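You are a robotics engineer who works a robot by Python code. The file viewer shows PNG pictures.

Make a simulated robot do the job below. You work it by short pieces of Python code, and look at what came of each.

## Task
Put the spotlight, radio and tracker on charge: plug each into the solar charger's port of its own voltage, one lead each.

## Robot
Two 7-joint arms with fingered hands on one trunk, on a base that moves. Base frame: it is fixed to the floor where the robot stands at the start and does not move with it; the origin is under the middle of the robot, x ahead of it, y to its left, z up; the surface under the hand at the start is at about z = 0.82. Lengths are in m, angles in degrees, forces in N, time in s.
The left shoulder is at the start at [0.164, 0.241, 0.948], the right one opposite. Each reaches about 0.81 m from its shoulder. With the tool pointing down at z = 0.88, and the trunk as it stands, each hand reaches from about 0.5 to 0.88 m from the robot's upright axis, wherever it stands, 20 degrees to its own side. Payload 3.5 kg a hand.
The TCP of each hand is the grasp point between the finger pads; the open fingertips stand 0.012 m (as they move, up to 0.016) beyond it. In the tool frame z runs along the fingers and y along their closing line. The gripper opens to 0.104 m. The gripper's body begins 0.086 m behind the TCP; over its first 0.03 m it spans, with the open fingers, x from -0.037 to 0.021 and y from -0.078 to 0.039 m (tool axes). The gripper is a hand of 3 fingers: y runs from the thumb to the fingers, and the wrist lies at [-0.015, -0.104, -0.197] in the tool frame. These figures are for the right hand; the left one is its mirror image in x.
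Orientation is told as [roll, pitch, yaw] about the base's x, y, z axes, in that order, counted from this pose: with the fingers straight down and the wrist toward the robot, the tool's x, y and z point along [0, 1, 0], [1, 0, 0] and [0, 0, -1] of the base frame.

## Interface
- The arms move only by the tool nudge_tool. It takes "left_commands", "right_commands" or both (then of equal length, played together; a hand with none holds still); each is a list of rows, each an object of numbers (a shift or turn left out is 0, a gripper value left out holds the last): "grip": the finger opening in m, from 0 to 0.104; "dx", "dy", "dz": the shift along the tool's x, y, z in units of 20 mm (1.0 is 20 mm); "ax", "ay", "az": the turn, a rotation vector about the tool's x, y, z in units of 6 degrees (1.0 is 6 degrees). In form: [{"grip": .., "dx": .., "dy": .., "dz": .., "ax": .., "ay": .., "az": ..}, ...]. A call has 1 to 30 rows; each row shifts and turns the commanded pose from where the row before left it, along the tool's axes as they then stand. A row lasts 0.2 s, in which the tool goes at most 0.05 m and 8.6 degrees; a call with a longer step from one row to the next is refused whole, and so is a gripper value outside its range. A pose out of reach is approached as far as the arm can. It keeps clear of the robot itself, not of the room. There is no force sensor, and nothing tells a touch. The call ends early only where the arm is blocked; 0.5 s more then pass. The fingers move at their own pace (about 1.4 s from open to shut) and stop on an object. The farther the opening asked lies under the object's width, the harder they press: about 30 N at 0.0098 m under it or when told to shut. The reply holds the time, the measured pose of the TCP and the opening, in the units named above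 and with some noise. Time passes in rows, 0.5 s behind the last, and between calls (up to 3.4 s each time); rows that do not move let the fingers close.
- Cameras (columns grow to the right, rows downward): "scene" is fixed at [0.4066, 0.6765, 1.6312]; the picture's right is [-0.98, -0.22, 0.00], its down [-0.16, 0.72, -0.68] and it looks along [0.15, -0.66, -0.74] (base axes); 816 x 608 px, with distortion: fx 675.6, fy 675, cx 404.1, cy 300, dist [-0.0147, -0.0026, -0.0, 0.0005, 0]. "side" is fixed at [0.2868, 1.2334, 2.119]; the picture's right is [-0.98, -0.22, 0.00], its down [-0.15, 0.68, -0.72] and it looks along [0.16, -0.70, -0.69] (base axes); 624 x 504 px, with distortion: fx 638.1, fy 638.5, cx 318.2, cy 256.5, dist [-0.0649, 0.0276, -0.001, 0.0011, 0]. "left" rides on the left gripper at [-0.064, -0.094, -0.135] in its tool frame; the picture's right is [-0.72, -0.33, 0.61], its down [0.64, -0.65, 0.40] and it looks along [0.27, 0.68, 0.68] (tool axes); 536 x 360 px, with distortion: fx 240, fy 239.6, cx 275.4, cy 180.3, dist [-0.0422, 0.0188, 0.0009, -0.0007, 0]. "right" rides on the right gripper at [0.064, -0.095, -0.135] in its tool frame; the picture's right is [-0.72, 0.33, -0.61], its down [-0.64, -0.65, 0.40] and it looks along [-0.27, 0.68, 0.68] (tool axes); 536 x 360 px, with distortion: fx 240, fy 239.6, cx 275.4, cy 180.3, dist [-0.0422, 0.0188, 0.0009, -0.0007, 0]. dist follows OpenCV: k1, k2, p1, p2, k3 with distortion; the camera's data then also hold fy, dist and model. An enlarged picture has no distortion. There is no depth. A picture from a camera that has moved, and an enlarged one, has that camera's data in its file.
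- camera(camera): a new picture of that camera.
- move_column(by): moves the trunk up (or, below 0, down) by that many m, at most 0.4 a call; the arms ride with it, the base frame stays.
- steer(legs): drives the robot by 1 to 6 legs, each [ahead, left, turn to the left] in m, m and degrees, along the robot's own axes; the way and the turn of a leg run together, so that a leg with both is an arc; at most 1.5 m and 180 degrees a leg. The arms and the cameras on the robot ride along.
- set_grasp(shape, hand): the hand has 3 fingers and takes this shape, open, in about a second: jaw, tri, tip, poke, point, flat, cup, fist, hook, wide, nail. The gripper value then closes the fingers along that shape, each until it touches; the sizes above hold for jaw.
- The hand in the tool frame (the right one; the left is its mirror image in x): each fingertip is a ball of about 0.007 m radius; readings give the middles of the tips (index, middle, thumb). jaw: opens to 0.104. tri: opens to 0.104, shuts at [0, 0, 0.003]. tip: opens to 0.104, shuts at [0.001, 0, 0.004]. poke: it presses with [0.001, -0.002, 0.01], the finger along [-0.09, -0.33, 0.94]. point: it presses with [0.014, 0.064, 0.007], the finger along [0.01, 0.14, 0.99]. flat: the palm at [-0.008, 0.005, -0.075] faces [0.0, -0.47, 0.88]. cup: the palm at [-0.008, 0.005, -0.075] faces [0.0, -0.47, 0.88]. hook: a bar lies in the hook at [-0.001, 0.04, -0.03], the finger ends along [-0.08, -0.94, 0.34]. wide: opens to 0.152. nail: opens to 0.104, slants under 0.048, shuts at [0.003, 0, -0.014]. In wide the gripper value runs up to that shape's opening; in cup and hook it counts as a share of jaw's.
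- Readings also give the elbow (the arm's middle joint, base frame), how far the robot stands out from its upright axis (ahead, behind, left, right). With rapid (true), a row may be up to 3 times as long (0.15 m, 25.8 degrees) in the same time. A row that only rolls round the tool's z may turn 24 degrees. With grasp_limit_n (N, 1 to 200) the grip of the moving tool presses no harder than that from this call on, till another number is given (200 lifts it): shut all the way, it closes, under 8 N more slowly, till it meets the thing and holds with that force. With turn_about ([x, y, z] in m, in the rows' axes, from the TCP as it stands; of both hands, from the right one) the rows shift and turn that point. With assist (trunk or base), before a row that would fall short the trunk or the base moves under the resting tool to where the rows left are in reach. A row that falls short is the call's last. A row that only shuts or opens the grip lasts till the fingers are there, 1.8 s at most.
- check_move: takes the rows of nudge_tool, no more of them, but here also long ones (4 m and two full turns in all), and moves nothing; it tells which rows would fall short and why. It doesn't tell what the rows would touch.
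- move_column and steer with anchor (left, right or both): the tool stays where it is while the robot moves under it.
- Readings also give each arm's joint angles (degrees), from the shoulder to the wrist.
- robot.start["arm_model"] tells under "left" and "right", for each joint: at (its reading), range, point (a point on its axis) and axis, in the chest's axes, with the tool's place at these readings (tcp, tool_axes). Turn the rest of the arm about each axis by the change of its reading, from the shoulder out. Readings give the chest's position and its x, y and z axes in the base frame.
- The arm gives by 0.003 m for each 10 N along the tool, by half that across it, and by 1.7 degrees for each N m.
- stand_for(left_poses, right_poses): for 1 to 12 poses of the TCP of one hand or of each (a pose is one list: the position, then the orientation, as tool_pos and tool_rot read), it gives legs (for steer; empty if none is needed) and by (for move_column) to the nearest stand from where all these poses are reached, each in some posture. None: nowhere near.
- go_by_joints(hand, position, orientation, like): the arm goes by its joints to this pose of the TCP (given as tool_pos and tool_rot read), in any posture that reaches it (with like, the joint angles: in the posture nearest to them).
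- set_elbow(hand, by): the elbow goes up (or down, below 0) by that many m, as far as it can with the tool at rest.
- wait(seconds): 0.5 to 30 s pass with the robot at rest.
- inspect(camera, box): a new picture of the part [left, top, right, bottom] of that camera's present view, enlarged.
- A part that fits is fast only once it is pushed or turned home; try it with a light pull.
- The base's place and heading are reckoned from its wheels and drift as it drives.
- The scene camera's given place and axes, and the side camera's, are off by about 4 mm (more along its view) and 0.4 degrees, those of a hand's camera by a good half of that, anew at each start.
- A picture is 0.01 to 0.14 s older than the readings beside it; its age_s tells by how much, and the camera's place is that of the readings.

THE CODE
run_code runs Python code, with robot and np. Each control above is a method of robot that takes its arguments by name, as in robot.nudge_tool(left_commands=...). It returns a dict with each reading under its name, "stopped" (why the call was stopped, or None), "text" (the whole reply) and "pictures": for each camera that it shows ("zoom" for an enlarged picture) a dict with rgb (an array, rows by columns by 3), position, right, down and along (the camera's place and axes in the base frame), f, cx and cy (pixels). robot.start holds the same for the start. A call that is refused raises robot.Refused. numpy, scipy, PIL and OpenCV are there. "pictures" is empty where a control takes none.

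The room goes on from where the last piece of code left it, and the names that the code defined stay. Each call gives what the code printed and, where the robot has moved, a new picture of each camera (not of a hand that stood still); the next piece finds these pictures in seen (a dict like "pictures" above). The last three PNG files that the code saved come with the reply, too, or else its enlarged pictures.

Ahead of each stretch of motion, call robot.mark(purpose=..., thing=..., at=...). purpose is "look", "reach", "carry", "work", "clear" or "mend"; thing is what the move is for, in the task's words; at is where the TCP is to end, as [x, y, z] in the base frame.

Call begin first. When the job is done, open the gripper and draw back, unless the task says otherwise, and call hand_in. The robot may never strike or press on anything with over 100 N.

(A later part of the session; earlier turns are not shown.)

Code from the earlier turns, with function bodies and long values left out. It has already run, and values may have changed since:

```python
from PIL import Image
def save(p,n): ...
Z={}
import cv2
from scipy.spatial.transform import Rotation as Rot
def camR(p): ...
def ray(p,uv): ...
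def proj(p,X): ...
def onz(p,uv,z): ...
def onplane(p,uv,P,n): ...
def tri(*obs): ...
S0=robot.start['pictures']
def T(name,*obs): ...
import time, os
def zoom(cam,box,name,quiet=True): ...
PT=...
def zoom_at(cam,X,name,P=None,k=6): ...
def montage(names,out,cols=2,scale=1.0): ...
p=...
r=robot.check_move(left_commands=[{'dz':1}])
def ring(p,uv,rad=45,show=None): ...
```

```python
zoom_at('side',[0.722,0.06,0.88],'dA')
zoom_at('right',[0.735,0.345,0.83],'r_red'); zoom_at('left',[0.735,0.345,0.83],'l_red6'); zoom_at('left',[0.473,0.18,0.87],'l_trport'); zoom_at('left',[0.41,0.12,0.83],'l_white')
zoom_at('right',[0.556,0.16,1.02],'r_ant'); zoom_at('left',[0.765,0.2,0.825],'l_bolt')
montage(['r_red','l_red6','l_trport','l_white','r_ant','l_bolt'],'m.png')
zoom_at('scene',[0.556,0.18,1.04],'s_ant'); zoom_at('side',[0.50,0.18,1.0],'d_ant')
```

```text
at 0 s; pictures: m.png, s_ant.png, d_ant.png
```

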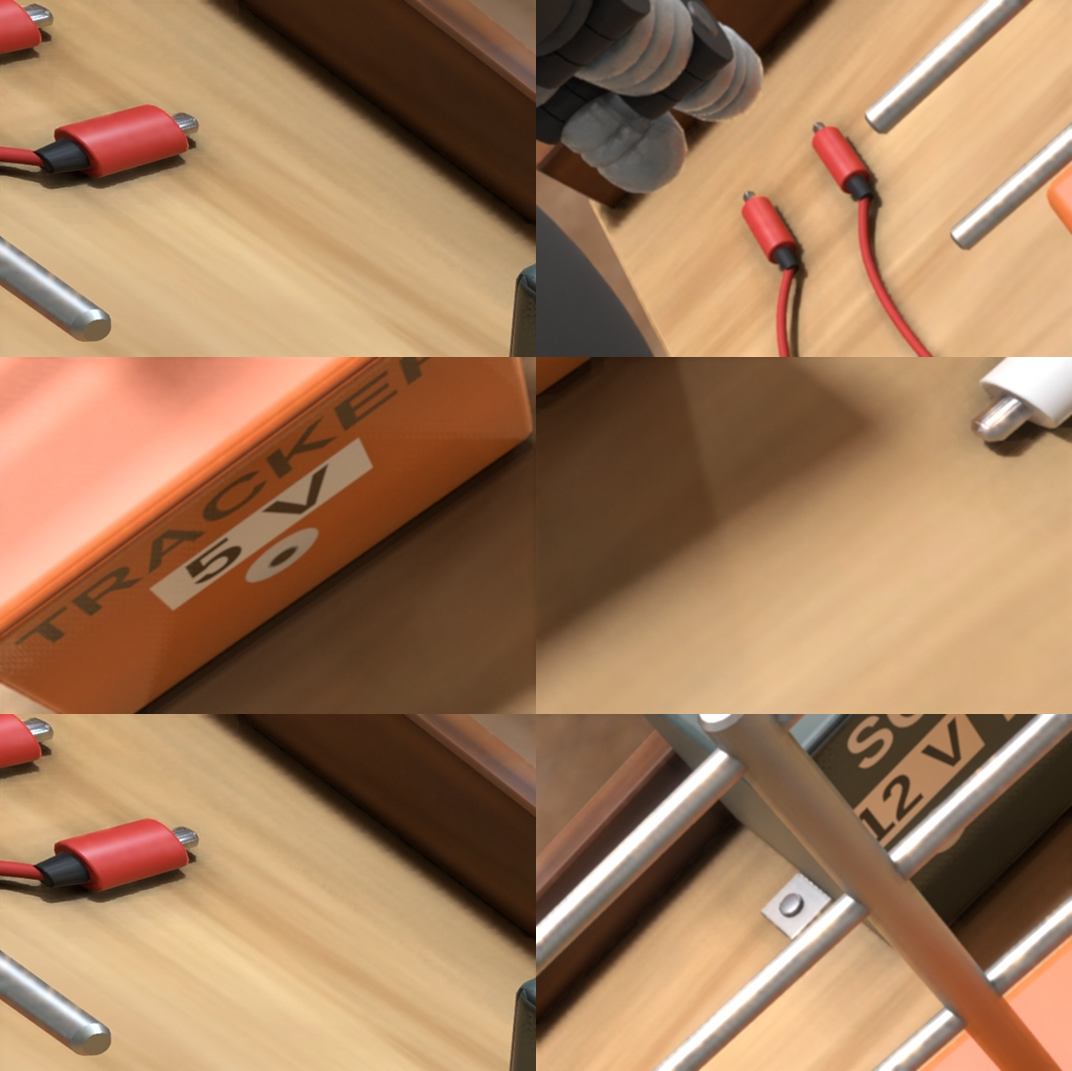

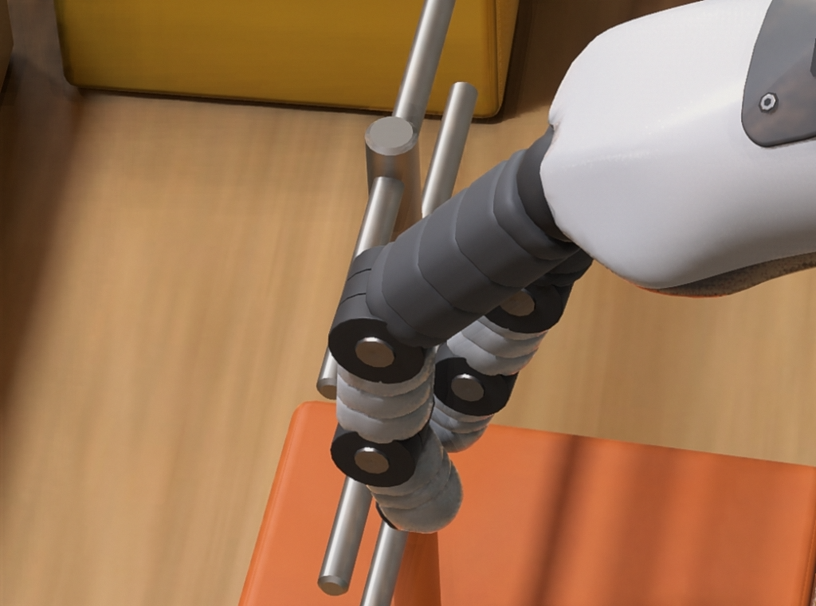

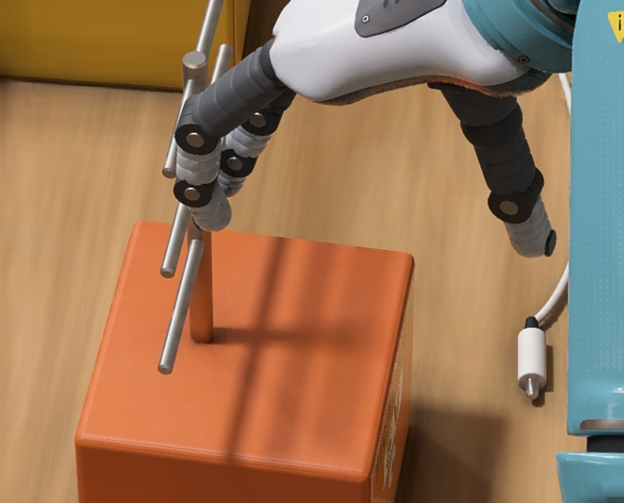

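```python
from scipy.optimize import least_squares
for n in Z:
    if 'cam' not in Z[n]:
        Z[n]['cam']={'r':'right','l':'left','s':'scene','d':'side'}[n[0]]
for k in S0: S0[k]['cam']=k
R0=np.array([[0,1,0],[1,0,0],[0,0,-1.]]).T
def Rof(rpy): return Rot.from_euler('xyz',rpy,degrees=True).as_matrix()@R0
def rpyof(R): return Rot.from_matrix(R@R0.T).as_euler('xyz',degrees=True)
CAL={k:np.zeros(6) for k in ['scene','side','left','right']}
def cor(p,cal=None):
    c=(cal or CAL)[p['cam']]; R=camR(p); q=dict(p)
    R2=R@Rot.from_rotvec(c[3:]).as_matrix()
    q['position']=np.array(p['position'])+R@c[:3]; q['right'],q['down'],q['along']=R2.T
    return q
for k in ['p12','p24','p5','p9']:
    uv=proj(Z['dA'],PT[k]); print(k,uv,[ring(Z['dA'],uv+np.array([dx,dy]),rad=30) for dx,dy in[(0,0)]])
print(ring(Z['l_trport'],(282,198),rad=48))
save(Z['dA'],'dA.png')
```

```text
p12 [281.9481 415.0458] [(array([279.8206, 401.5086]), array([280.7273, 397.8939]), array([13.0267, 45.2259]), array([ 9.8248, 29.8311]))]
p24 [305.8617 317.2383] [(array([304.8123, 302.8123]), array([304.325, 307.   ]), array([12.2111, 40.2743]), array([ 5.4161, 24.4511]))]
p5 [330.0828 223.8133] [None]
p9 [349.9126 134.9798] [(array([351.4815, 117.6157]), array([353.6, 115.6]), array([10.7272, 35.3152]), array([ 1.8696, 11.521 ]))]
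(array([281.4667, 197.6086]), array([282.8361, 199.3908]), array([25.0976, 86.9005]), array([ 9.3514, 32.5335]))
at 0 s; pictures: dA.png
```

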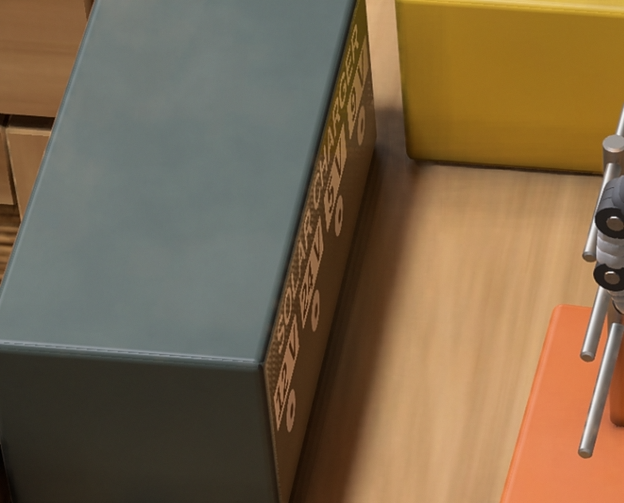

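```python
def rz(n,uv,rad=26):
    r=ring(Z[n],uv,rad=rad); print(n,uv,r); return tuple(r[0]) if r is not None else uv
OBS={ # name: [(pic,uv,sigma_px)]
 'p12':[('rA',(165.9,145.5),1),('sA',(364.9,437.5),1.5),('dA',rz('dA',(291,409)),1.5)],
 'p24':[('rA',(356.5,277.5),1),('sA',(423.7,236.9),1.5),('dA',rz('dA',(315,310)),1.5)],
 'p5':[('rB',(180.2,155.3),1),('lB',(218.7,289.6),1),('sB',(369.9,412.1),1.5),('dA',rz('dA',(338,216)),1.5)],
 'p9':[('rB',(341.3,266.7),1),('lB',(368.7,138.6),1),('sB',(420.1,241.6),1.5),('dA',rz('dA',(361,126)),1.5)],
 'red1tip':[('s_red',(240,194),3),('d_red',(167,145),2),('r_red',(187,124),3),('l_red6',(284,129),2)],
 'red2tip':[('s_red',(166,395),3),('d_red',(142,224),2),('r_red',(41,16),3),('l_red6',(213,198),2)],
 'wh1tip':[('s_white',(323,419),3),('d_ant',(532,391),2),('l_white',(454,68),3)],
 'mast':[('s_ant',(390,134),2),('d_ant',(194,60),2),('l_ch',(108,303),2)],
 'antL1':[('s_lh',(69,352),3),('d_ant',(169,173),2),('l_red',(204,22),4)],
 'antL2':[('s_lh',(74,506),2),('d_ant',(167,273),2),('l_red6',(339,123),3)],
 'antL3':[('s_tr',(242,381),1.5),('d_ant',(165,370),2),('l_red6',(425,241),3)],
 'bolt':[('s_ch',(266,536),1.5),('d_ch',(190,442),1.5),('l_bolt',(255,190),2)],
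 'spport':[('s_far',(343,479),3),('rC',(262.7,185.1),1)],
}
FIX=[] # (pic,uv,X,sigma_m)
def tool_pt(rd,h,v): return np.array(rd[h+'_tool_pos'])+Rof(rd[h+'_tool_rot'])@np.array(v)
st=robot.start
FIX+=[('s_rh',(631,530),tool_pt(st,'right',[0,-0.059,0.002]),0.0015),('s_rh',(158,491),tool_pt(st,'right',[0.006,0.0585,0.003]),0.0015),
      ('s_lh',(688,482),tool_pt(st,'left',[0,-0.059,0.002]),0.0015),('s_lh',(143,432),tool_pt(st,'left',[0.011,0.059,0.004]),0.0015),
      ('d_rh',(347,400),tool_pt(st,'right',[0,-0.059,0.002]),0.002),('d_rh',(81,377),tool_pt(st,'right',[0.006,0.0585,0.003]),0.002),
      ('d_ant',(530,238),tool_pt(st,'left',[0,-0.059,0.002]),0.002),('d_ant',(212,212),tool_pt(st,'left',[0.011,0.059,0.004]),0.002)]
PRI={'scene':[.003,.003,.006]+[np.radians(.3)]*3,'side':[.003,.003,.006]+[np.radians(.3)]*3,'left':[.002,.002,.003]+[np.radians(.2)]*3,'right':[.002,.002,.003]+[np.radians(.2)]*3}
PTS={}
def BA(verbose=True):
    names=list(OBS); cams=list(CAL)
    x0=np.concatenate([CAL[c] for c in cams]+[PTS[n] if n in PTS else tri(*[(cor(Z[o[0]]),o[1]) for o in OBS[n]])[0] for n in names])
    def res(x,detail=False):
        cal={c:x[6*i:6*i+6] for i,c in enumerate(cams)}; C={}
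        def g(n):
            if n not in C: C[n]=cor(Z[n],cal)
            return C[n]
        r=[cal[c]/np.array(PRI[c]) for c in cams]; D=[]
        for j,n in enumerate(names):
            X=x[24+3*j:27+3*j]
            for pic,uv,s in OBS[n]:
                e=(proj(g(pic),X)-np.array(uv)); r.append(e/s); D.append((n,pic,np.round(e/Z[pic]['f']*np.linalg.norm(X-Z[pic]['position'])*1000,2)))
        for pic,uv,X,s in FIX:
            e=(proj(g(pic),X)-np.array(uv))/Z[pic]['f']*np.linalg.norm(X-Z[pic]['position']); r.append(e/s); D.append(('fix',pic,np.round(e*1000,2)))
        return D if detail else np.concatenate(r)
    s=least_squares(res,x0,x_scale=0.003,loss='soft_l1',f_scale=2)
    cov=np.linalg.inv(s.jac.T@s.jac); sd=np.sqrt(np.diag(cov))
    for i,c in enumerate(cams): CAL[c]=s.x[6*i:6*i+6]; print(c,CAL[c][:3]*1000,np.degrees(CAL[c][3:]),'sd',sd[6*i:6*i+3]*1000,np.degrees(sd[6*i+3:6*i+6]))
    for j,n in enumerate(names): PTS[n]=s.x[24+3*j:27+3*j]; print(n,PTS[n],sd[24+3*j:27+3*j]*1000)
    if verbose:
        for d in res(s.x,True): print(d)
BA()
```

```text
dA (291, 409) (array([290.426 , 410.1661]), array([291.129 , 410.7419]), array([ 8.2327, 43.1357]), array([ 2.7548, 14.4811]))
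dA (315, 310) (array([314.9417, 310.4958]), array([315.8438, 310.125 ]), array([ 7.287 , 42.3383]), array([ 2.8472, 14.5471]))
dA (338, 216) (array([338.3568, 215.3348]), array([339.1562, 215.875 ]), array([ 7.0695, 41.1694]), array([ 2.8472, 14.5471]))
dA (361, 126) None
scene [ 1.8325 -1.542   3.9072] [-0.2931  0.1654 -0.09  ] sd [1.6191 1.5782 2.3612] [0.1091 0.1144 0.1288]
side [-0.3301  0.6635  4.3736] [-0.2236 -0.1596  0.1235] sd [2.4608 2.4523 4.5982] [0.0921 0.093  0.1406]
left [-0.5507 -0.312  -0.2264] [-0.0289  0.0277 -0.2277] sd [1.6375 0.935  1.272 ] [0.1309 0.1616 0.1191]
right [ 0.2333  0.7393 -0.3762] [-0.0517 -0.0352  0.0837] sd [1.4917 1.6634 2.193 ] [0.1674 0.1608 0.1255]
p12 [0.7116 0.1502 0.8614] [1.3441 1.5102 2.1237]
p24 [0.7187 0.0885 0.8613] [1.3507 1.5929 2.1394]
p5 [0.7257 0.0269 0.8613] [1.3815 1.7093 2.1822]
p9 [ 0.7328 -0.0347  0.8611] [1.4416 1.9024 2.2708]
red1tip [0.7547 0.3313 0.8257] [1.6616 1.5059 2.4531]
red2tip [0.7512 0.3722 0.8257] [1.6839 1.5174 2.4912]
wh1tip [0.422  0.0947 0.8276] [1.0088 1.8336 2.7959]
mast [0.5525 0.1829 1.0881] [0.8347 1.3979 1.5566]
antL1 [0.5502 0.2373 1.0791] [0.9455 1.4028 1.6611]
antL2 [0.5488 0.2477 1.0347] [0.8947 1.2988 1.6404]
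antL3 [0.548  0.2574 0.9898] [0.9982 1.3388 1.8125]
bolt [0.7676 0.2055 0.8244] [1.7621 1.6347 2.6018]
spport [ 0.6046 -0.1342  0.8595] [1.9766 2.3562 4.2898]
('p12', 'rA', array([ 0.01, -0.  ]))
('p12', 'sA', array([-0.08,  0.01]))
('p12', 'dA', array([0.3 , 0.01]))
('p24', 'rA', array([0., 0.]))
('p24', 'sA', array([-0.05,  0.02]))
('p24', 'dA', array([ 0.17, -0.04]))
('p5', 'rB', array([ 0.03, -0.01]))
('p5', 'lB', array([-0.02, -0.  ]))
('p5', 'sB', array([ 0.03, -0.  ]))
('p5', 'dA', array([0.05, 0.11]))
('p9', 'rB', array([-0.07,  0.1 ]))
('p9', 'lB', array([-0.07, -0.07]))
('p9', 'sB', array([0.05, 0.07]))
('p9', 'dA', array([-0.24, -0.27]))
('red1tip', 's_red', array([0.08, 0.06]))
('red1tip', 'd_red', array([-0.28, -0.28]))
('red1tip', 'r_red', array([ 0.1, -0.1]))
('red1tip', 'l_red6', array([0.07, 0.22]))
('red2tip', 's_red', array([-0.05,  0.07]))
('red2tip', 'd_red', array([-0.13, -0.28]))
('red2tip', 'r_red', array([ 0.02, -0.45]))
('red2tip', 'l_red6', array([0.43, 0.2 ]))
('wh1tip', 's_white', array([-0.07, -0.24]))
('wh1tip', 'd_ant', array([-0.09,  0.28]))
('wh1tip', 'l_white', array([0.02, 0.19]))
('mast', 's_ant', array([-0.03,  0.03]))
('mast', 'd_ant', array([0.18, 0.01]))
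('mast', 'l_ch', array([-0.01, -0.12]))
('antL1', 's_lh', array([ 0.32, -0.31]))
('antL1', 'd_ant', array([-0.45,  0.26]))
('antL1', 'l_red', array([-0.03,  0.18]))
('antL2', 's_lh', array([-0.07, -0.1 ]))
('antL2', 'd_ant', array([0.13, 0.17]))
('antL2', 'l_red6', array([0.  , 0.07]))
('antL3', 's_tr', array([-0.13,  0.47]))
('antL3', 'd_ant', array([ 0.32, -0.29]))
('antL3', 'l_red6', array([-0.  , -0.19]))
('bolt', 's_ch', array([ 0.17, -0.23]))
('bolt', 'd_ch', array([-0.05,  0.55]))
('bolt', 'l_bolt', array([-0.09, -0.14]))
('spport', 's_far', array([0.66, 0.47]))
('spport', 'rC', array([ 0.01, -0.01]))
('fix', 's_rh', array([0.9 , 0.76]))
('fix', 's_rh', array([-0.58,  0.34]))
('fix', 's_lh', array([ 0.63, -0.95]))
('fix', 's_lh', array([ 0.16, -0.95]))
('fix', 'd_rh', array([-0.62,  0.78]))
('fix', 'd_rh', array([-1.15,  0.37]))
('fix', 'd_ant', array([ 0.12, -0.61]))
('fix', 'd_ant', array([ 0.58, -0.29]))
at 0 s; pictures: none, as the robot has not moved
```

```python
for k in S0: Z[k+'0']=S0[k]
def C(n): return cor(Z[n])
def T(name,*obs):
    X,r=tri(*[(C(k),uv) for k,uv in obs]); print(name,X,r); return X
def Pz(n,uv,z): return onz(C(n),uv,z)
T('ch top near-left',('r1',(74,64)),('s_ch',(351,412)),('d_ch',(269,332)))
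T('ch top far-left',('r1',(187,11)),('s_ch',(127,394)),('d_ch',(90,318)),('l_ch',(50,283)))
T('ch top near-right',('s_ch',(451,88)),('d_ch',(332,78)),('l_ch',(427,27)))
T('ch bot near-left',('r1',(64,168)),('s_ch',(381,528)),('d_ch',(283,437)))
T('tr top near-left',('s_tr',(404,456)),('l1',(197,300)))
T('tr top near-right',('s_tr',(436,265)),('l1',(415,139)))
T('tr top far-left',('s_tr',(177,422)),('l1',(83,148)))
T('tr top far-right',('s_tr',(227,240)),('l1',(238,13)))
T('tr bot near-left',('s_tr',(402,555)),('l1',(254,333)))
T('sp top near-left',('s_far',(333,471)),('r2',(98,61)),('d_far',(294,388)))
T('sp bot near-left',('s_far',(334,573)),('r2',(53,110)))
T('sp top near-right',('s_far',(353,361)),('r2',(256,153)),('d_far',(308,299)))
T('sp top far-left',('s_blue',(322,416)),('rB',(451,243)),('d_far',(149,377)))
T('radio top near-right',('s_far',(404,190)),('r_radio',(361,266)),('d_far',(353,143)))
T('radio antenna',('s_far',(268,40)),('d_far',(235,27)))
print('radio top',[Pz('s_far',uv,0.933) for uv in [(404,190),(391,266),(247,256),(268,184),(279,245)]])
print('radio bot',Pz('s_far',(391,368),0.82))
print('table',[Pz('scene0',uv,0.82) for uv in [(522,151),(286,137),(104,566),(511,603)]])
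print('rail',[Pz('s_far',uv,0.82) for uv in [(118,255),(45,430)]],[Pz('s_far',uv,0.85) for uv in [(105,212),(86,212)]])
for n,pts in [('s_red',[(227,193),(266,199),(418,214),(468,218),(153,394),(195,399),(350,416),(403,419)]),('s_blue',[(178,222),(209,224),(312,228),(350,228),(150,316),(181,318),(287,322),(324,322)]),('s_white',[(324,432),(321,394),(316,288),(314,250),(508,438),(505,400),(498,293),(495,255)])]:
    P=np.array([Pz(n,uv,0.8265) for uv in pts]); print(n);print(P); print(np.linalg.norm(np.diff(P,axis=0),axis=1)*1000)
print('dia', 69/4498.9*np.linalg.norm(PTS['red1tip']-C('s_red')['position'])*1000, 57/4535.9*np.linalg.norm(PTS['wh1tip']-C('s_white')['position'])*1000)
def ortho(p,z,x0=0.30,x1=0.90,y0=-0.5,y1=0.5,s=1100):
    ys=np.linspace(y1,y0,int((y1-y0)*s)); xs=np.linspace(x1,x0,int((x1-x0)*s))
    X,Y=np.meshgrid(xs,ys,indexing='ij'); uv=proj(p,np.c_[X.ravel(),Y.ravel(),np.full(X.size,z)]).reshape(*X.shape,2).astype(np.float32)
    im=cv2.remap(p['rgb'],uv[...,0],uv[...,1],cv2.INTER_CUBIC).copy()
    for x in np.arange(np.ceil(x0*10)/10,x1+1e-6,0.1):
        v=int((x1-x)*s); cv2.line(im,(0,v),(im.shape[1],v),(0,255,255),1); cv2.putText(im,'%.1f'%x,(2,v-2),0,0.4,(255,255,255))
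    for y in np.arange(np.ceil(y0*10)/10,y1+1e-6,0.1):
        u=int((y1-y)*s); cv2.line(im,(u,0),(u,im.shape[0]),(0,255,255),1); cv2.putText(im,'%.1f'%y,(u+2,12),0,0.4,(255,255,255))
    return im
Image.fromarray(ortho(C('scene0'),0.822)).save('o1.png')
Image.fromarray(ortho(C('right0'),0.822)).save('o2.png')
```

```text
ch top near-left [0.7086 0.1841 0.9273] [0.3, 0.5, 0.3]
ch top far-left [0.8282 0.198  0.9273] [0.7, 0.9, 0.6, 0.4]
ch top near-right [ 0.7385 -0.0693  0.9279] [0.7, 0.7, 0.1]
ch bot near-left [0.7078 0.1848 0.8221] [0.9, 0.5, 0.5]
tr top near-left [0.4688 0.2424 0.9267] [0.6, 0.6]
tr top near-right [0.4744 0.1172 0.9296] [0.1, 0.1]
tr top far-left [0.5888 0.2479 0.926 ] [0.1, 0.1]
tr top far-right [0.5964 0.1213 0.924 ] [0.3, 0.3]
tr bot near-left [0.4668 0.2423 0.8222] [0.6, 0.6]
sp top near-left [ 0.5957 -0.0708  0.9305] [2.8, 0.2, 2.7]
sp bot near-left [ 0.598  -0.0712  0.8207] [0.0, 0.0]
sp top near-right [ 0.6118 -0.1965  0.9273] [1.3, 2.3, 1.2]
sp top far-left [ 0.7169 -0.0584  0.9292] [2.5, 1.4, 3.4]
radio top near-right [ 0.6199 -0.4331  0.9307] [0.1, 1.3, 1.2]
radio antenna [ 0.706  -0.3318  1.1073] [0.3, 0.3]
radio top [array([ 0.6191, -0.4293,  0.933 ]), array([ 0.6066, -0.3157,  0.933 ]), array([ 0.7256, -0.3034,  0.933 ]), array([ 0.7374, -0.4125,  0.933 ]), array([ 0.7039, -0.3245,  0.933 ])]
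radio bot [ 0.6072 -0.3252  0.82  ]
table [array([ 0.4159, -0.4965,  0.82  ]), array([ 0.8987, -0.4384,  0.82  ]), array([0.8189, 0.4524, 0.82  ]), array([0.3394, 0.3887, 0.82  ])]
rail [array([ 0.8988, -0.4361,  0.82  ]), array([ 0.8746, -0.1802,  0.82  ])] [array([ 0.9162, -0.4599,  0.85  ]), array([ 0.9339, -0.4559,  0.85  ])]
s_red
[[0.757  0.332  0.8265]
 [0.7491 0.3315 0.8265]
 [0.7193 0.3281 0.8265]
 [0.7096 0.3268 0.8265]
 [0.7533 0.3728 0.8265]
 [0.7453 0.372  0.8265]
 [0.7157 0.3688 0.8265]
 [0.7058 0.3673 0.8265]]
[ 7.8724 30.0021  9.7873 63.5016  8.1096 29.737   9.9874]
s_blue
[[ 0.8254 -0.2286  0.8265]
 [ 0.8168 -0.2297  0.8265]
 [ 0.7887 -0.2343  0.8265]
 [ 0.7785 -0.2366  0.8265]
 [ 0.8197 -0.1896  0.8265]
 [ 0.8113 -0.1907  0.8265]
 [ 0.783  -0.1954  0.8265]
 [ 0.7733 -0.1975  0.8265]]
[ 8.6528 28.5019 10.4292 62.4864  8.4691 28.7034  9.9396]
s_white
[[0.4212 0.0975 0.8265]
 [0.4233 0.0878 0.8265]
 [0.4285 0.0597 0.8265]
 [0.4304 0.0493 0.8265]
 [0.3824 0.0905 0.8265]
 [0.3842 0.0807 0.8265]
 [0.3891 0.0523 0.8265]
 [0.391  0.042  0.8265]]
[ 9.9702 28.5681 10.5139 63.2196  9.9567 28.7993 10.4983]
dia 14.421000241820954 12.419259499237336
at 0 s; pictures: o1.png, o2.png
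```

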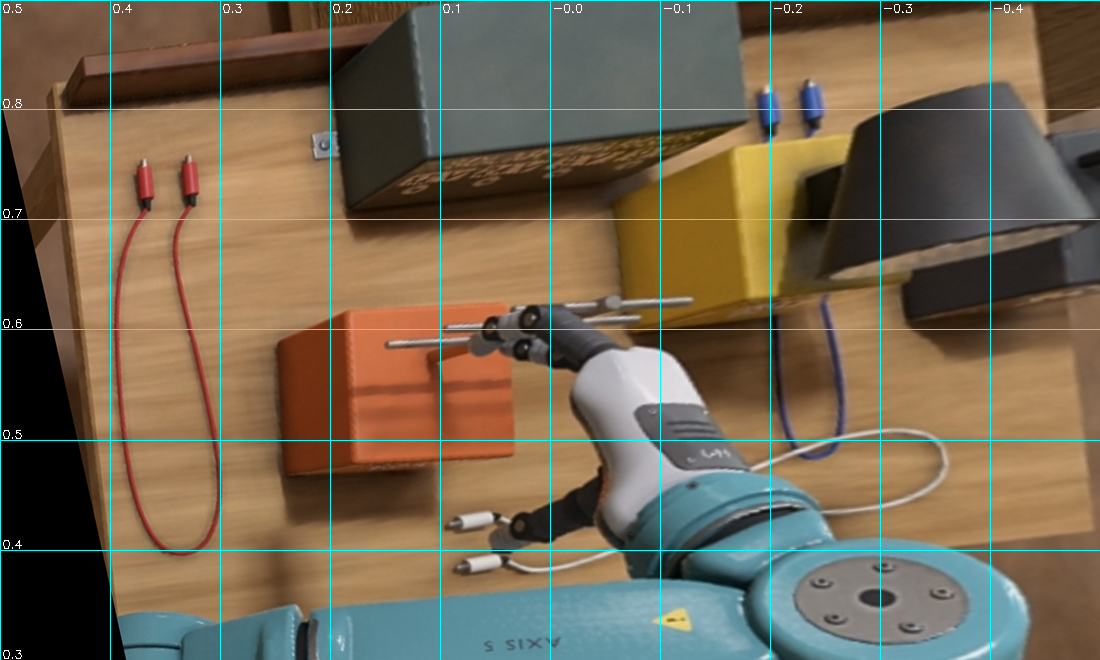

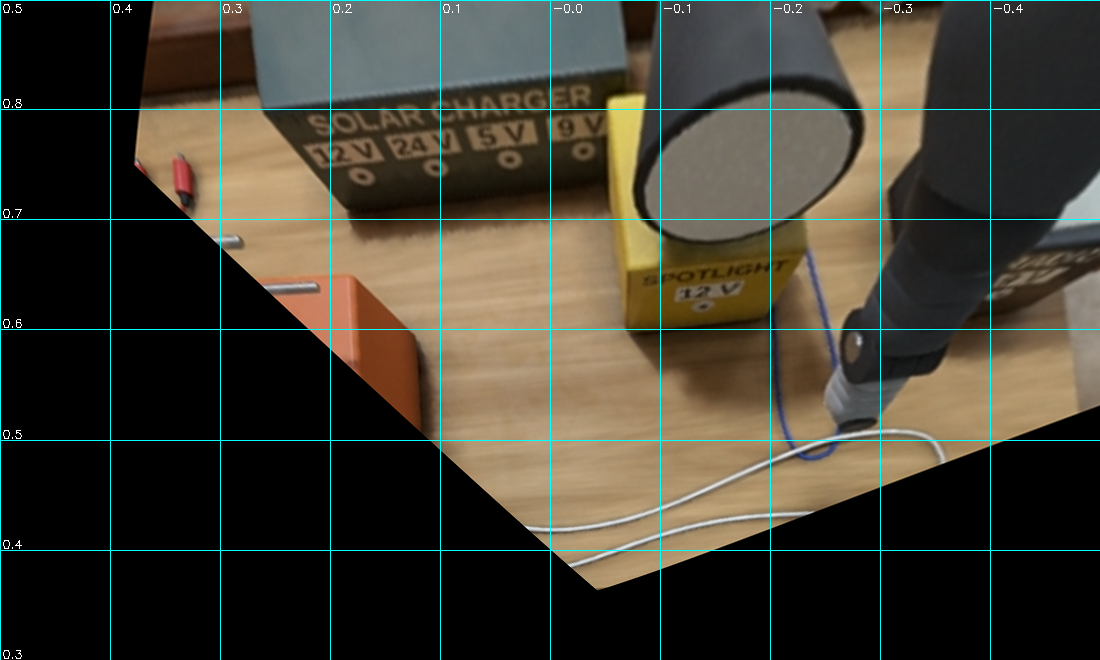

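```python
def grip_R(hand,head,tilt=10,roll=0,ahead='middle',pitch=0):
    """tool axes for a plug pointing along heading head; tilt: lean back; roll>0: lean toward the fingers' side"""
    f=np.array([np.cos(np.radians(head)),np.sin(np.radians(head)),0]); 
    sx=(-1 if hand=='right' else 1)*(1 if ahead=='middle' else -1)
    x=sx*f; z=np.array([0,0,-1.]); y=np.cross(z,x)
    r=np.radians(roll); y,z=y*np.cos(r)+z*np.sin(r), z*np.cos(r)-y*np.sin(r)
    t=np.radians(tilt); z2=z*np.cos(t)+f*np.sin(t); x2=np.cross(y,z2)
    return np.array([x2,y,z2]).T
def pose6(P,R): return [float(v) for v in list(P)+list(rpyof(R))]
def hv(h): return np.array([np.cos(np.radians(h)),np.sin(np.radians(h)),0])
PORT={'12':(PTS['p12'],6.5),'5':(PTS['p5'],6.5),'9':(PTS['p9'],6.5),'spot':(np.array([0.604,-0.134,0.861]),6.5),'radio':(np.array([0.613,-0.379,0.861]),6.5),'tr':(np.array([0.470,0.180,0.861]),2.6)}
PLUG={'red1':([0.728,0.329,0.831],6.5),'red2':([0.724,0.370,0.831],6.5),'bl1':([0.797,-0.233,0.831],9),'bl2':([0.791,-0.194,0.831],9),'wh1':([0.427,0.068,0.831],100),'wh2':([0.388,0.061,0.831],100)}
def sf(hand,P,R):
    r=robot.stand_for(**{hand+'_poses':[pose6(P,R)]}); return r['text'].replace('\n',' | ')
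for n,h in [('red1','left'),('red2','left'),('wh1','left'),('wh2','left'),('wh2','right'),('bl1','right'),('bl2','right')]:
    print(n,h,sf(h,PLUG[n][0],grip_R(h,PLUG[n][1])))
for n,h,roll in [('tr','left',0),('12','left',0),('5','left',30),('spot','left',0),('spot','right',0),('radio','right',0),('9','right',55),('5','right',35),('12','right',0)]:
    P,hd=PORT[n]; print(n,h,sf(h,P-0.021*hv(hd),grip_R(h,hd,roll=roll)))
print(sf('left',[0.5,0.25,1.5],Rof([0,0,0])))
```

```text
red1 left legs: [[0.075, 0.0, 0.0], [0.0, 0.0, -15.0]] | by: 0.0
red2 left legs: [[0.075, 0.075, 0.0], [0.0, 0.0, -30.0]] | by: 0.0
wh1 left legs: [] | by: 0.0
wh2 left legs: [] | by: 0.0
wh2 right legs: [] | by: 0.0
bl1 right legs: [[0.15, -0.075, 0.0], [0.0, 0.0, 15.0]] | by: 0.1
bl2 right legs: [[0.15, -0.075, 0.0], [0.0, 0.0, 15.0]] | by: 0.1
tr left legs: [] | by: 0.0
12 left legs: [[0.075, 0.0, 0.0]] | by: 0.0
5 left legs: [[0.075, 0.0, 0.0], [0.0, 0.0, -15.0]] | by: 0.0
spot left legs: [[0.075, 0.0, 0.0]] | by: 0.0
spot right legs: [] | by: 0.0
radio right legs: [[0.075, 0.0, 0.0]] | by: 0.0
9 right legs: [[0.075, 0.0, 0.0], [0.0, 0.0, 15.0]] | by: 0.0
5 right legs: [[0.075, 0.075, 0.0], [0.0, 0.0, 15.0]] | by: 0.1
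12 right legs: [[0.075, 0.0, 0.0], [0.0, 0.0, 15.0]] | by: 0.0
legs: [] | by: 0.5
at 0 s; pictures: scene, side
```

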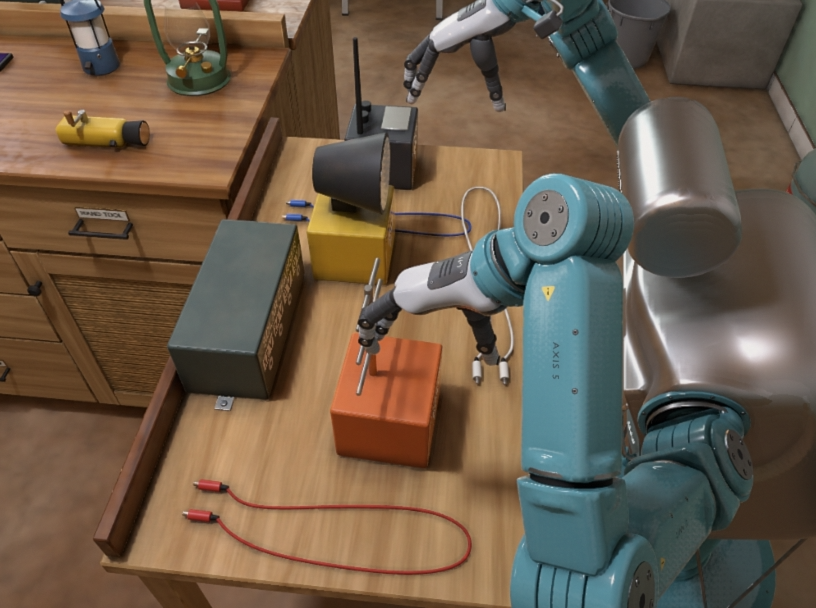

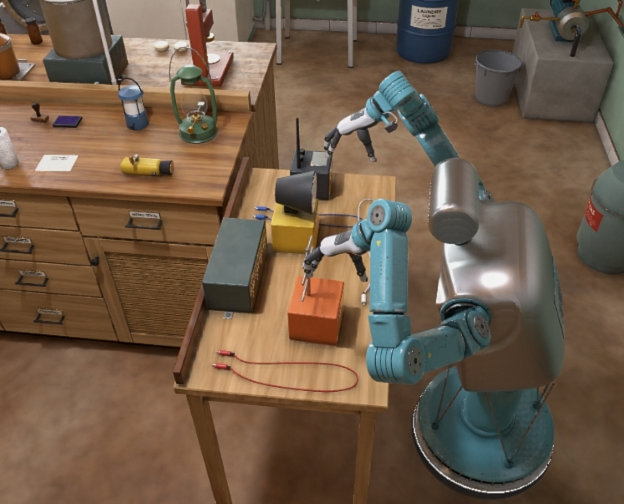

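```python
zoom('side',[340,150,624,504],'d_body')
zoom('side',[300,50,500,210],'d_rarm')
zoom('scene',[300,20,450,220],'s_radio')
```

```text
at 0 s; pictures: d_body.png, d_rarm.png, s_radio.png
```

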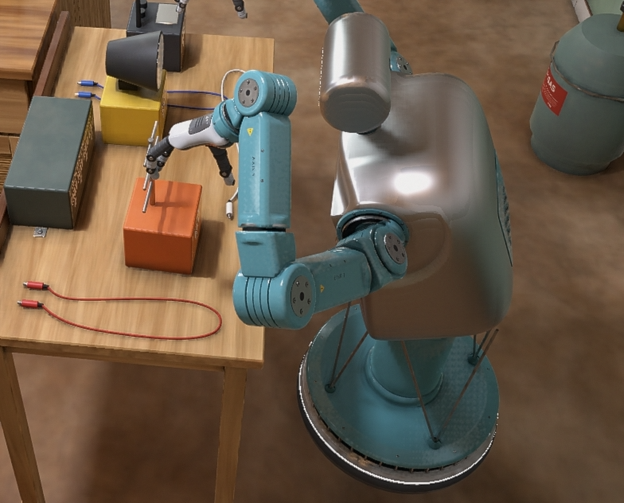

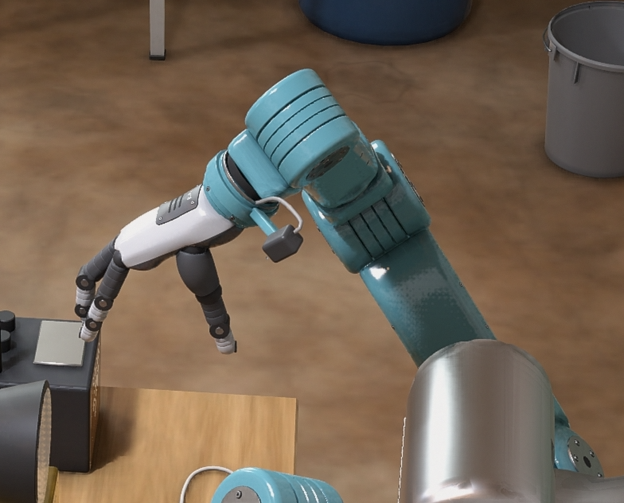

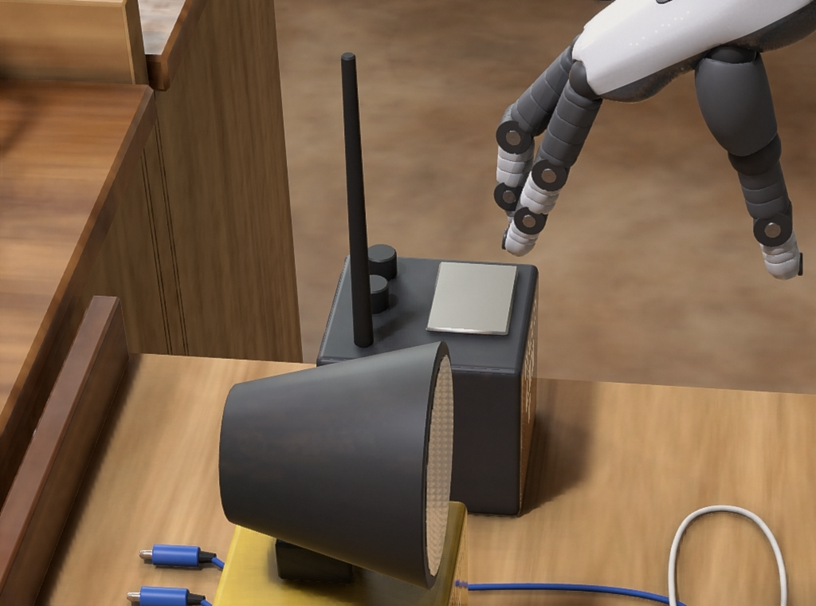

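```python
def to_tool(rd,h,X): return Rof(rd[h+'_tool_rot']).T@(np.array(X)-np.array(rd[h+'_tool_pos']))
def on_toolx(n,uv,h,x,rd=st):
    return to_tool(rd,h,onplane(C(n),uv,tool_pt(rd,h,[x,0,0]),Rof(rd[h+'_tool_rot'])[:,0]))
for nm,uv,x in [('iMCP',(268,196),0.012),('iPIP',(208,373),0.018),('iDIP',(173,455),0.015),('itip',(158,491),0.006),('mPIP',(144,305),-0.005),('mDIP',(136,411),-0.004),('tIP',(615,472),0.008),('tMCP',(582,330),0.0),('tbase',(540,170),-0.003),('ttip',(631,530),0)]:
    print(nm,on_toolx('s_rh',uv,'right',x))
print('left outer pins',to_tool(st,'left',T('mPIP',('s_ant',(375,352)),('d_ant',(196,139)))),to_tool(st,'left',T('mDIP',('s_ant',(372,460)),('d_ant',(192,194)))),to_tool(st,'left',T('tIP',('s_lh',(658,439)),('d_ant',(510,207)))))
print('right pins',to_tool(st,'right',T('iPIP',('s_rh',(208,373)),('d_rh',(108,319)))),to_tool(st,'right',T('iDIP',('s_rh',(173,455)),('d_rh',(90,359)))),to_tool(st,'right',T('tIP',('s_rh',(615,472)),('d_rh',(333,372)))))
print('cam body',on_toolx('d_rh',(455,203),'right',0.068))
# spotlight head
T('head rim top',('s_radio',(443,341)),('d_far',(296,206)))
print([onplane(C('s_radio'),uv,[0.66,-0.128,1],[-0.113,0.9936,0]) for uv in [(440,465),(228,452),(312,560)]])
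print('rim len',np.linalg.norm(np.array([443,341])-np.array([430,588]))/Z['s_radio']['f']*np.linalg.norm(np.array([0.6,-0.13,1.0])-C('s_radio')['position']), 138/Z['s_radio']['f']*np.linalg.norm(np.array([0.7,-0.12,1.0])-C('s_radio')['position']))
T('head centre',('s_radio',(438,465)),('r2',(237,62)))
print('radio', [Pz('s_radio',uv,0.928) for uv in [(538,266),(520,374),(317,363),(346,256),(363,343)]],Pz('s_radio',(520,516),0.82))
T('radio antenna',('s_radio',(348,57)),('d_far',(235,28)))
print('radio port',onplane(C('r_radio'),(172.1,233.3),[0.6075,-0.325,0.82],hv(6.5)), 'tr port',onplane(C('l_trport'),(281.5,197.6),[0.4665,0.2423,0.82],hv(2.6)), Pz('l_trport',(281.5,197.6),0.8613),Pz('r_radio',(172.1,233.3),0.8613),Pz('rC',(262.7,185.1),0.8613))
```

```text
iMCP [ 0.012   0.0319 -0.0796]
iPIP [ 0.018   0.0438 -0.0375]
iDIP [ 0.015   0.0525 -0.0132]
itip [0.006  0.0579 0.0026]
mPIP [-0.005   0.0642 -0.0401]
mDIP [-0.004   0.0658 -0.0125]
tIP [ 0.008  -0.0532 -0.0184]
tMCP [-0.     -0.0413 -0.0491]
tbase [-0.003  -0.0278 -0.0851]
ttip [-0.     -0.0581  0.0013]
mPIP [0.5283 0.2786 1.1424] [0.1, 0.1]
mDIP [0.5312 0.2748 1.1095] [0.2, 0.2]
tIP [0.4153 0.2616 1.1148] [0.5, 0.5]
left outer pins [ 0.0253  0.0614 -0.0473] [ 0.0215  0.0643 -0.0144] [ 0.0081 -0.0515 -0.0197]
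iPIP [ 0.5544 -0.1153  1.1759] [0.3, 0.3]
iDIP [ 0.5637 -0.1218  1.1493] [0.5, 0.5]
tIP [ 0.4568 -0.1226  1.1582] [0.2, 0.2]
right pins [ 0.0135  0.0444 -0.0349] [ 0.007   0.0536 -0.0084] [ 0.006  -0.0532 -0.0171]
cam body [ 0.068  -0.1053 -0.1476]
head rim top [ 0.6089 -0.1423  1.0673] [0.7, 0.7]
[array([ 0.6102, -0.1337,  0.9996]), array([ 0.7178, -0.1214,  0.9989]), array([ 0.6793, -0.1258,  0.9318])]
rim len 0.12617428005558926 0.07146395201242614
head centre [ 0.6112 -0.1313  1.0021] [0.9, 0.9]
radio [array([ 0.6208, -0.4367,  0.928 ]), array([ 0.6078, -0.3207,  0.928 ]), array([ 0.7276, -0.3051,  0.928 ]), array([ 0.7415, -0.4213,  0.928 ]), array([ 0.7063, -0.3311,  0.928 ])] [ 0.6071 -0.3238  0.82  ]
radio antenna [ 0.7053 -0.3291  1.1081] [0.3, 0.3]
radio port [ 0.6139 -0.3807  0.861 ] tr port [0.4693 0.1799 0.8644] [0.4701 0.1799 0.8613] [ 0.6137 -0.3805  0.8613] [ 0.6038 -0.1339  0.8613]
at 0 s; pictures: none, as the robot has not moved
```

```python
AM={h:{k:np.array(v,float) for k,v in robot.start['arm_model'][h].items()} for h in('left','right')}
def rotm(a,t):
    K=np.array([[0,-a[2],a[1]],[a[2],0,-a[0]],[-a[1],a[0],0]]); return np.eye(3)+np.sin(t)*K+(1-np.cos(t))*K@K
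for h in AM:
    AM[h]['axis']/=np.linalg.norm(AM[h]['axis'],axis=1)[:,None]
    u,s,vt=np.linalg.svd(AM[h]['tool_axes'].T); AM[h]['R']=u@vt
def chest_of(rd):
    u,s,vt=np.linalg.svd(np.array(rd['chest axes'],float).T); return np.array(rd['chest position'],float),u@vt
def FK(h,q,ch):
    m=AM[h]; R=ch[1].copy(); t=ch[0].copy(); P=[];A=[]
    dq=np.radians(np.array(q)-m['at'])
    for i in range(7):
        p=R@m['point'][i]+t; a=R@m['axis'][i]; P.append(p);A.append(a)
        Q=rotm(a,dq[i]); R=Q@R; t=Q@(t-p)+p
    return R@m['tcp']+t,R@m['R'],np.array(P),np.array(A)
def seg(a,b,r0,r1,n):
    return [list(np.array(a)+(np.array(b)-np.array(a))*s)+[r0+(r1-r0)*s] for s in np.linspace(0,1,n)]
def hand_spheres(h,w=0.013):
    g=w/2+0.007; k=(0.059-g)/0.0455; S=[]
    it=[0.006,g,0.004]; iD=[0.007,0.0535-0.031*k,-0.012]; iP=[0.009,0.044-0.012*k,-0.036]; iM=[0.012,0.030,-0.079]
    mt=[-0.011,g,0.004]; mD=[-0.013,0.065-0.036*k,-0.012+0.003*k]; mP=[-0.0155,0.063-0.018*k,-0.042+0.010*k]; mM=[-0.017,0.032,-0.082]
    tt=[0,-g,0.003]; tI=[-0.001,-0.053+0.029*k,-0.018+0.003*k]; tM=[-0.002,-0.041+0.012*k,-0.049]; tb=[-0.003,-0.028,-0.08]
    for t_,D,P,M in[(it,iD,iP,iM),(mt,mD,mP,mM)]:
        S+=seg(t_,D,0.007,0.009,3)+seg(D,P,0.009,0.0095,4)[1:]+seg(P,M,0.0095,0.011,5)[1:]
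    S+=seg(tt,tI,0.007,0.009,3)+seg(tI,tM,0.009,0.012,4)[1:]+seg(tM,tb,0.014,0.016,3)[1:]
    for x in(-0.019,0.004): S+=seg([x,0.018,-0.092],[x*0.6-0.006,-0.045,-0.125],0.018,0.026,5)
    W=np.array([-0.015,-0.104,-0.197]); a=np.array([0,0.6,0.8])
    S+=seg(W+a*0.085,W+a*0.03,0.036,0.045,3)
    S+=[[0.068,-0.105,-0.147,0.021],[0.04,-0.088,-0.15,0.016]]
    S=np.array(S)
    if h=='left': S[:,0]*=-1
    return S
def arm_spheres(h,q,ch,w=0.013):
    p,R,P,A=FK(h,q,ch); H=hand_spheres(h,w); H=np.c_[H[:,:3]@R.T+p,H[:,3]]
    S=seg(P[5]-A[5]*0.018,P[5]+A[5]*0.018,0.048,0.048,2)+seg(P[5],P[4],0.045,0.047,7)[1:]+seg(P[4],P[3],0.05,0.062,3)[1:]+seg(P[3],P[1],0.052,0.055,8)[1:]
    return H,np.array(S)
def sd_box(X,c,half,yaw):
    d=X-np.array(c); cs,sn=np.cos(np.radians(yaw)),np.sin(np.radians(yaw))
    q=np.abs(np.c_[d[:,0]*cs+d[:,1]*sn,-d[:,0]*sn+d[:,1]*cs,d[:,2]])-np.array(half)
    return np.linalg.norm(np.maximum(q,0),axis=1)+np.minimum(q.max(1),0)
def sd_cap(X,a,b,r):
    a=np.array(a);b=np.array(b); t=np.clip((X-a)@(b-a)/((b-a)@(b-a)),0,1); return np.linalg.norm(X-a-t[:,None]*(b-a),axis=1)-r
def sd_cone(X,a,b,r0,r1):
    a=np.array(a);b=np.array(b);L=np.linalg.norm(b-a);u=(b-a)/L; s=(X-a)@u; rr=np.linalg.norm(X-a-s[:,None]*u,axis=1)
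    dr=(rr-(r0+(r1-r0)*np.clip(s/L,0,1)))*0.97; ds=np.maximum(-s,s-L)
    return np.where((dr>0)&(ds>0),np.hypot(dr,ds),np.maximum(dr,ds))
def boxat(port,head,w): 
    c=np.array(port)+0.061*hv(head); c[2]=0.874; return (c,[0.061,w/2,0.055],head)
PORT['radio']=(np.array([0.6138,-0.3806,0.8613]),6.5); PORT['spot']=(np.array([0.6038,-0.1339,0.8613]),6.5); PORT['tr']=(np.array([0.470,0.1799,0.8613]),2.7)
BOX={'ch':boxat((PTS['p12']+PTS['p9'])/2,6.5,0.258),'spot':boxat(*PORT['spot'],0.128),'radio':boxat(*PORT['radio'],0.118),'tr':boxat(*PORT['tr'],0.128),
     'table':([0.619,-0.023,0.795],[0.245,0.447,0.025],6.5),'rail':([0.868,0.005,0.835],[0.012,0.45,0.018],6.5),'bench':([1.27,0.3,0.45],[0.33,1.2,0.45],6.5)}
CAPS={'rant':([0.706,-0.331,0.93],[0.7055,-0.33,1.108],0.006),'mast':([0.5525,0.183,0.93],[0.5525,0.183,1.088],0.006),
      'a1':([0.550,0.237,1.079],[0.555,0.128,1.079],0.004),'a2':([0.549,0.248,1.035],[0.555,0.118,1.035],0.004),'a3':([0.548,0.258,0.99],[0.556,0.108,0.99],0.004),
      'knob':([0.705,-0.365,0.935],[0.709,-0.40,0.935],0.014)}
def sdf(X,skip=()):
    D={k:sd_box(X,*b) for k,b in BOX.items() if k not in skip}
    D.update({k:sd_cap(X,*c) for k,c in CAPS.items()}); D['head']=sd_cone(X,[0.610,-0.133,1.0],[0.719,-0.121,1.0],0.064,0.037)
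    return D
def clear(S,skip=()):
    D=sdf(S[:,:3],skip); best=min((float((d-S[:,3]).min()),k,int((d-S[:,3]).argmin())) for k,d in D.items()); return round(best[0],4),best[1],best[2]
def overlay(p,spheres,out=None,boxes=True,sc=1.5):
    im=cv2.resize(p['rgb'],None,fx=sc,fy=sc,interpolation=cv2.INTER_CUBIC)
    for S in spheres:
        for s in S:
            uv=proj(p,s[:3])*sc; r=s[3]*p['f']/np.linalg.norm(s[:3]-p['position'])*sc; cv2.circle(im,(int(uv[0]),int(uv[1])),int(r),(0,255,0),1)
    if boxes:
        for k,(c,hf,yw) in BOX.items():
            V=np.array([np.array(c)+sx*hf[0]*hv(yw)+sy*hf[1]*hv(yw+90)+np.array([0,0,sz*hf[2]]) for sx in(-1,1) for sy in(-1,1) for sz in(-1,1)]); U=proj(p,V)*sc
            for i in range(8):
                for j in(1,2,4):
                    if not i&j and np.abs(U[[i,i|j]]).max()<5000: cv2.line(im,tuple(U[i].astype(int)),tuple(U[i|j].astype(int)),(255,0,255),1)
        for a,b,r in CAPS.values():
            U=proj(p,[a,b])*sc; cv2.line(im,tuple(U[0].astype(int)),tuple(U[1].astype(int)),(255,0,255),1)
    if out: Image.fromarray(im).save(out)
    return im
ch0=chest_of(st); SP=[]
for h in('left','right'):
    print(FK(h,st[h+'_joint angles'],ch0)[0],st[h+'_tool_pos'],FK(h,st[h+'_joint angles'],ch0)[2][3],st[h+'_elbow']); SP+=list(arm_spheres(h,st[h+'_joint angles'],ch0,0.104))
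BOX['chest']=(ch0[0]+np.array([0,0,5]),[0.01,0.01,0.01],0); del BOX['chest']
overlay(C('scene0'),SP,'ov1.png'); 
im=overlay(C('side0'),SP,None,sc=2)
V=np.array([ch0[0]+ch0[1]@np.array([x,y,z]) for x in(-0.14,0.12) for y in(-0.17,0.17) for z in(-0.33,0.07)]); U=proj(C('side0'),V)*2
for i in range(8):
    for j in(1,2,4):
        if not i&j: cv2.line(im,tuple(U[i].astype(int)),tuple(U[i|j].astype(int)),(255,255,0),1)
for z,r in[(0.12,0.24),(0.2,0.09),(0.5,0.09)]:
    U=proj(C('side0'),np.array([[r*np.cos(a),r*np.sin(a),z] for a in np.linspace(0,6.3,40)]))*2; cv2.polylines(im,[U.astype(np.int32)],False,(255,255,0),1)
Image.fromarray(im).save('ov2.png')
```

```text
[0.4663 0.2529 1.096 ] [0.4668, 0.2534, 1.0951] [0.3075 0.4604 1.0975] [0.3063, 0.4621, 1.0978]
[ 0.5087 -0.1309  1.1428] [0.51, -0.1287, 1.141] [ 0.3579 -0.3498  1.1541] [0.3592, -0.3501, 1.1521]
at 0 s; pictures: ov1.png, ov2.png
```

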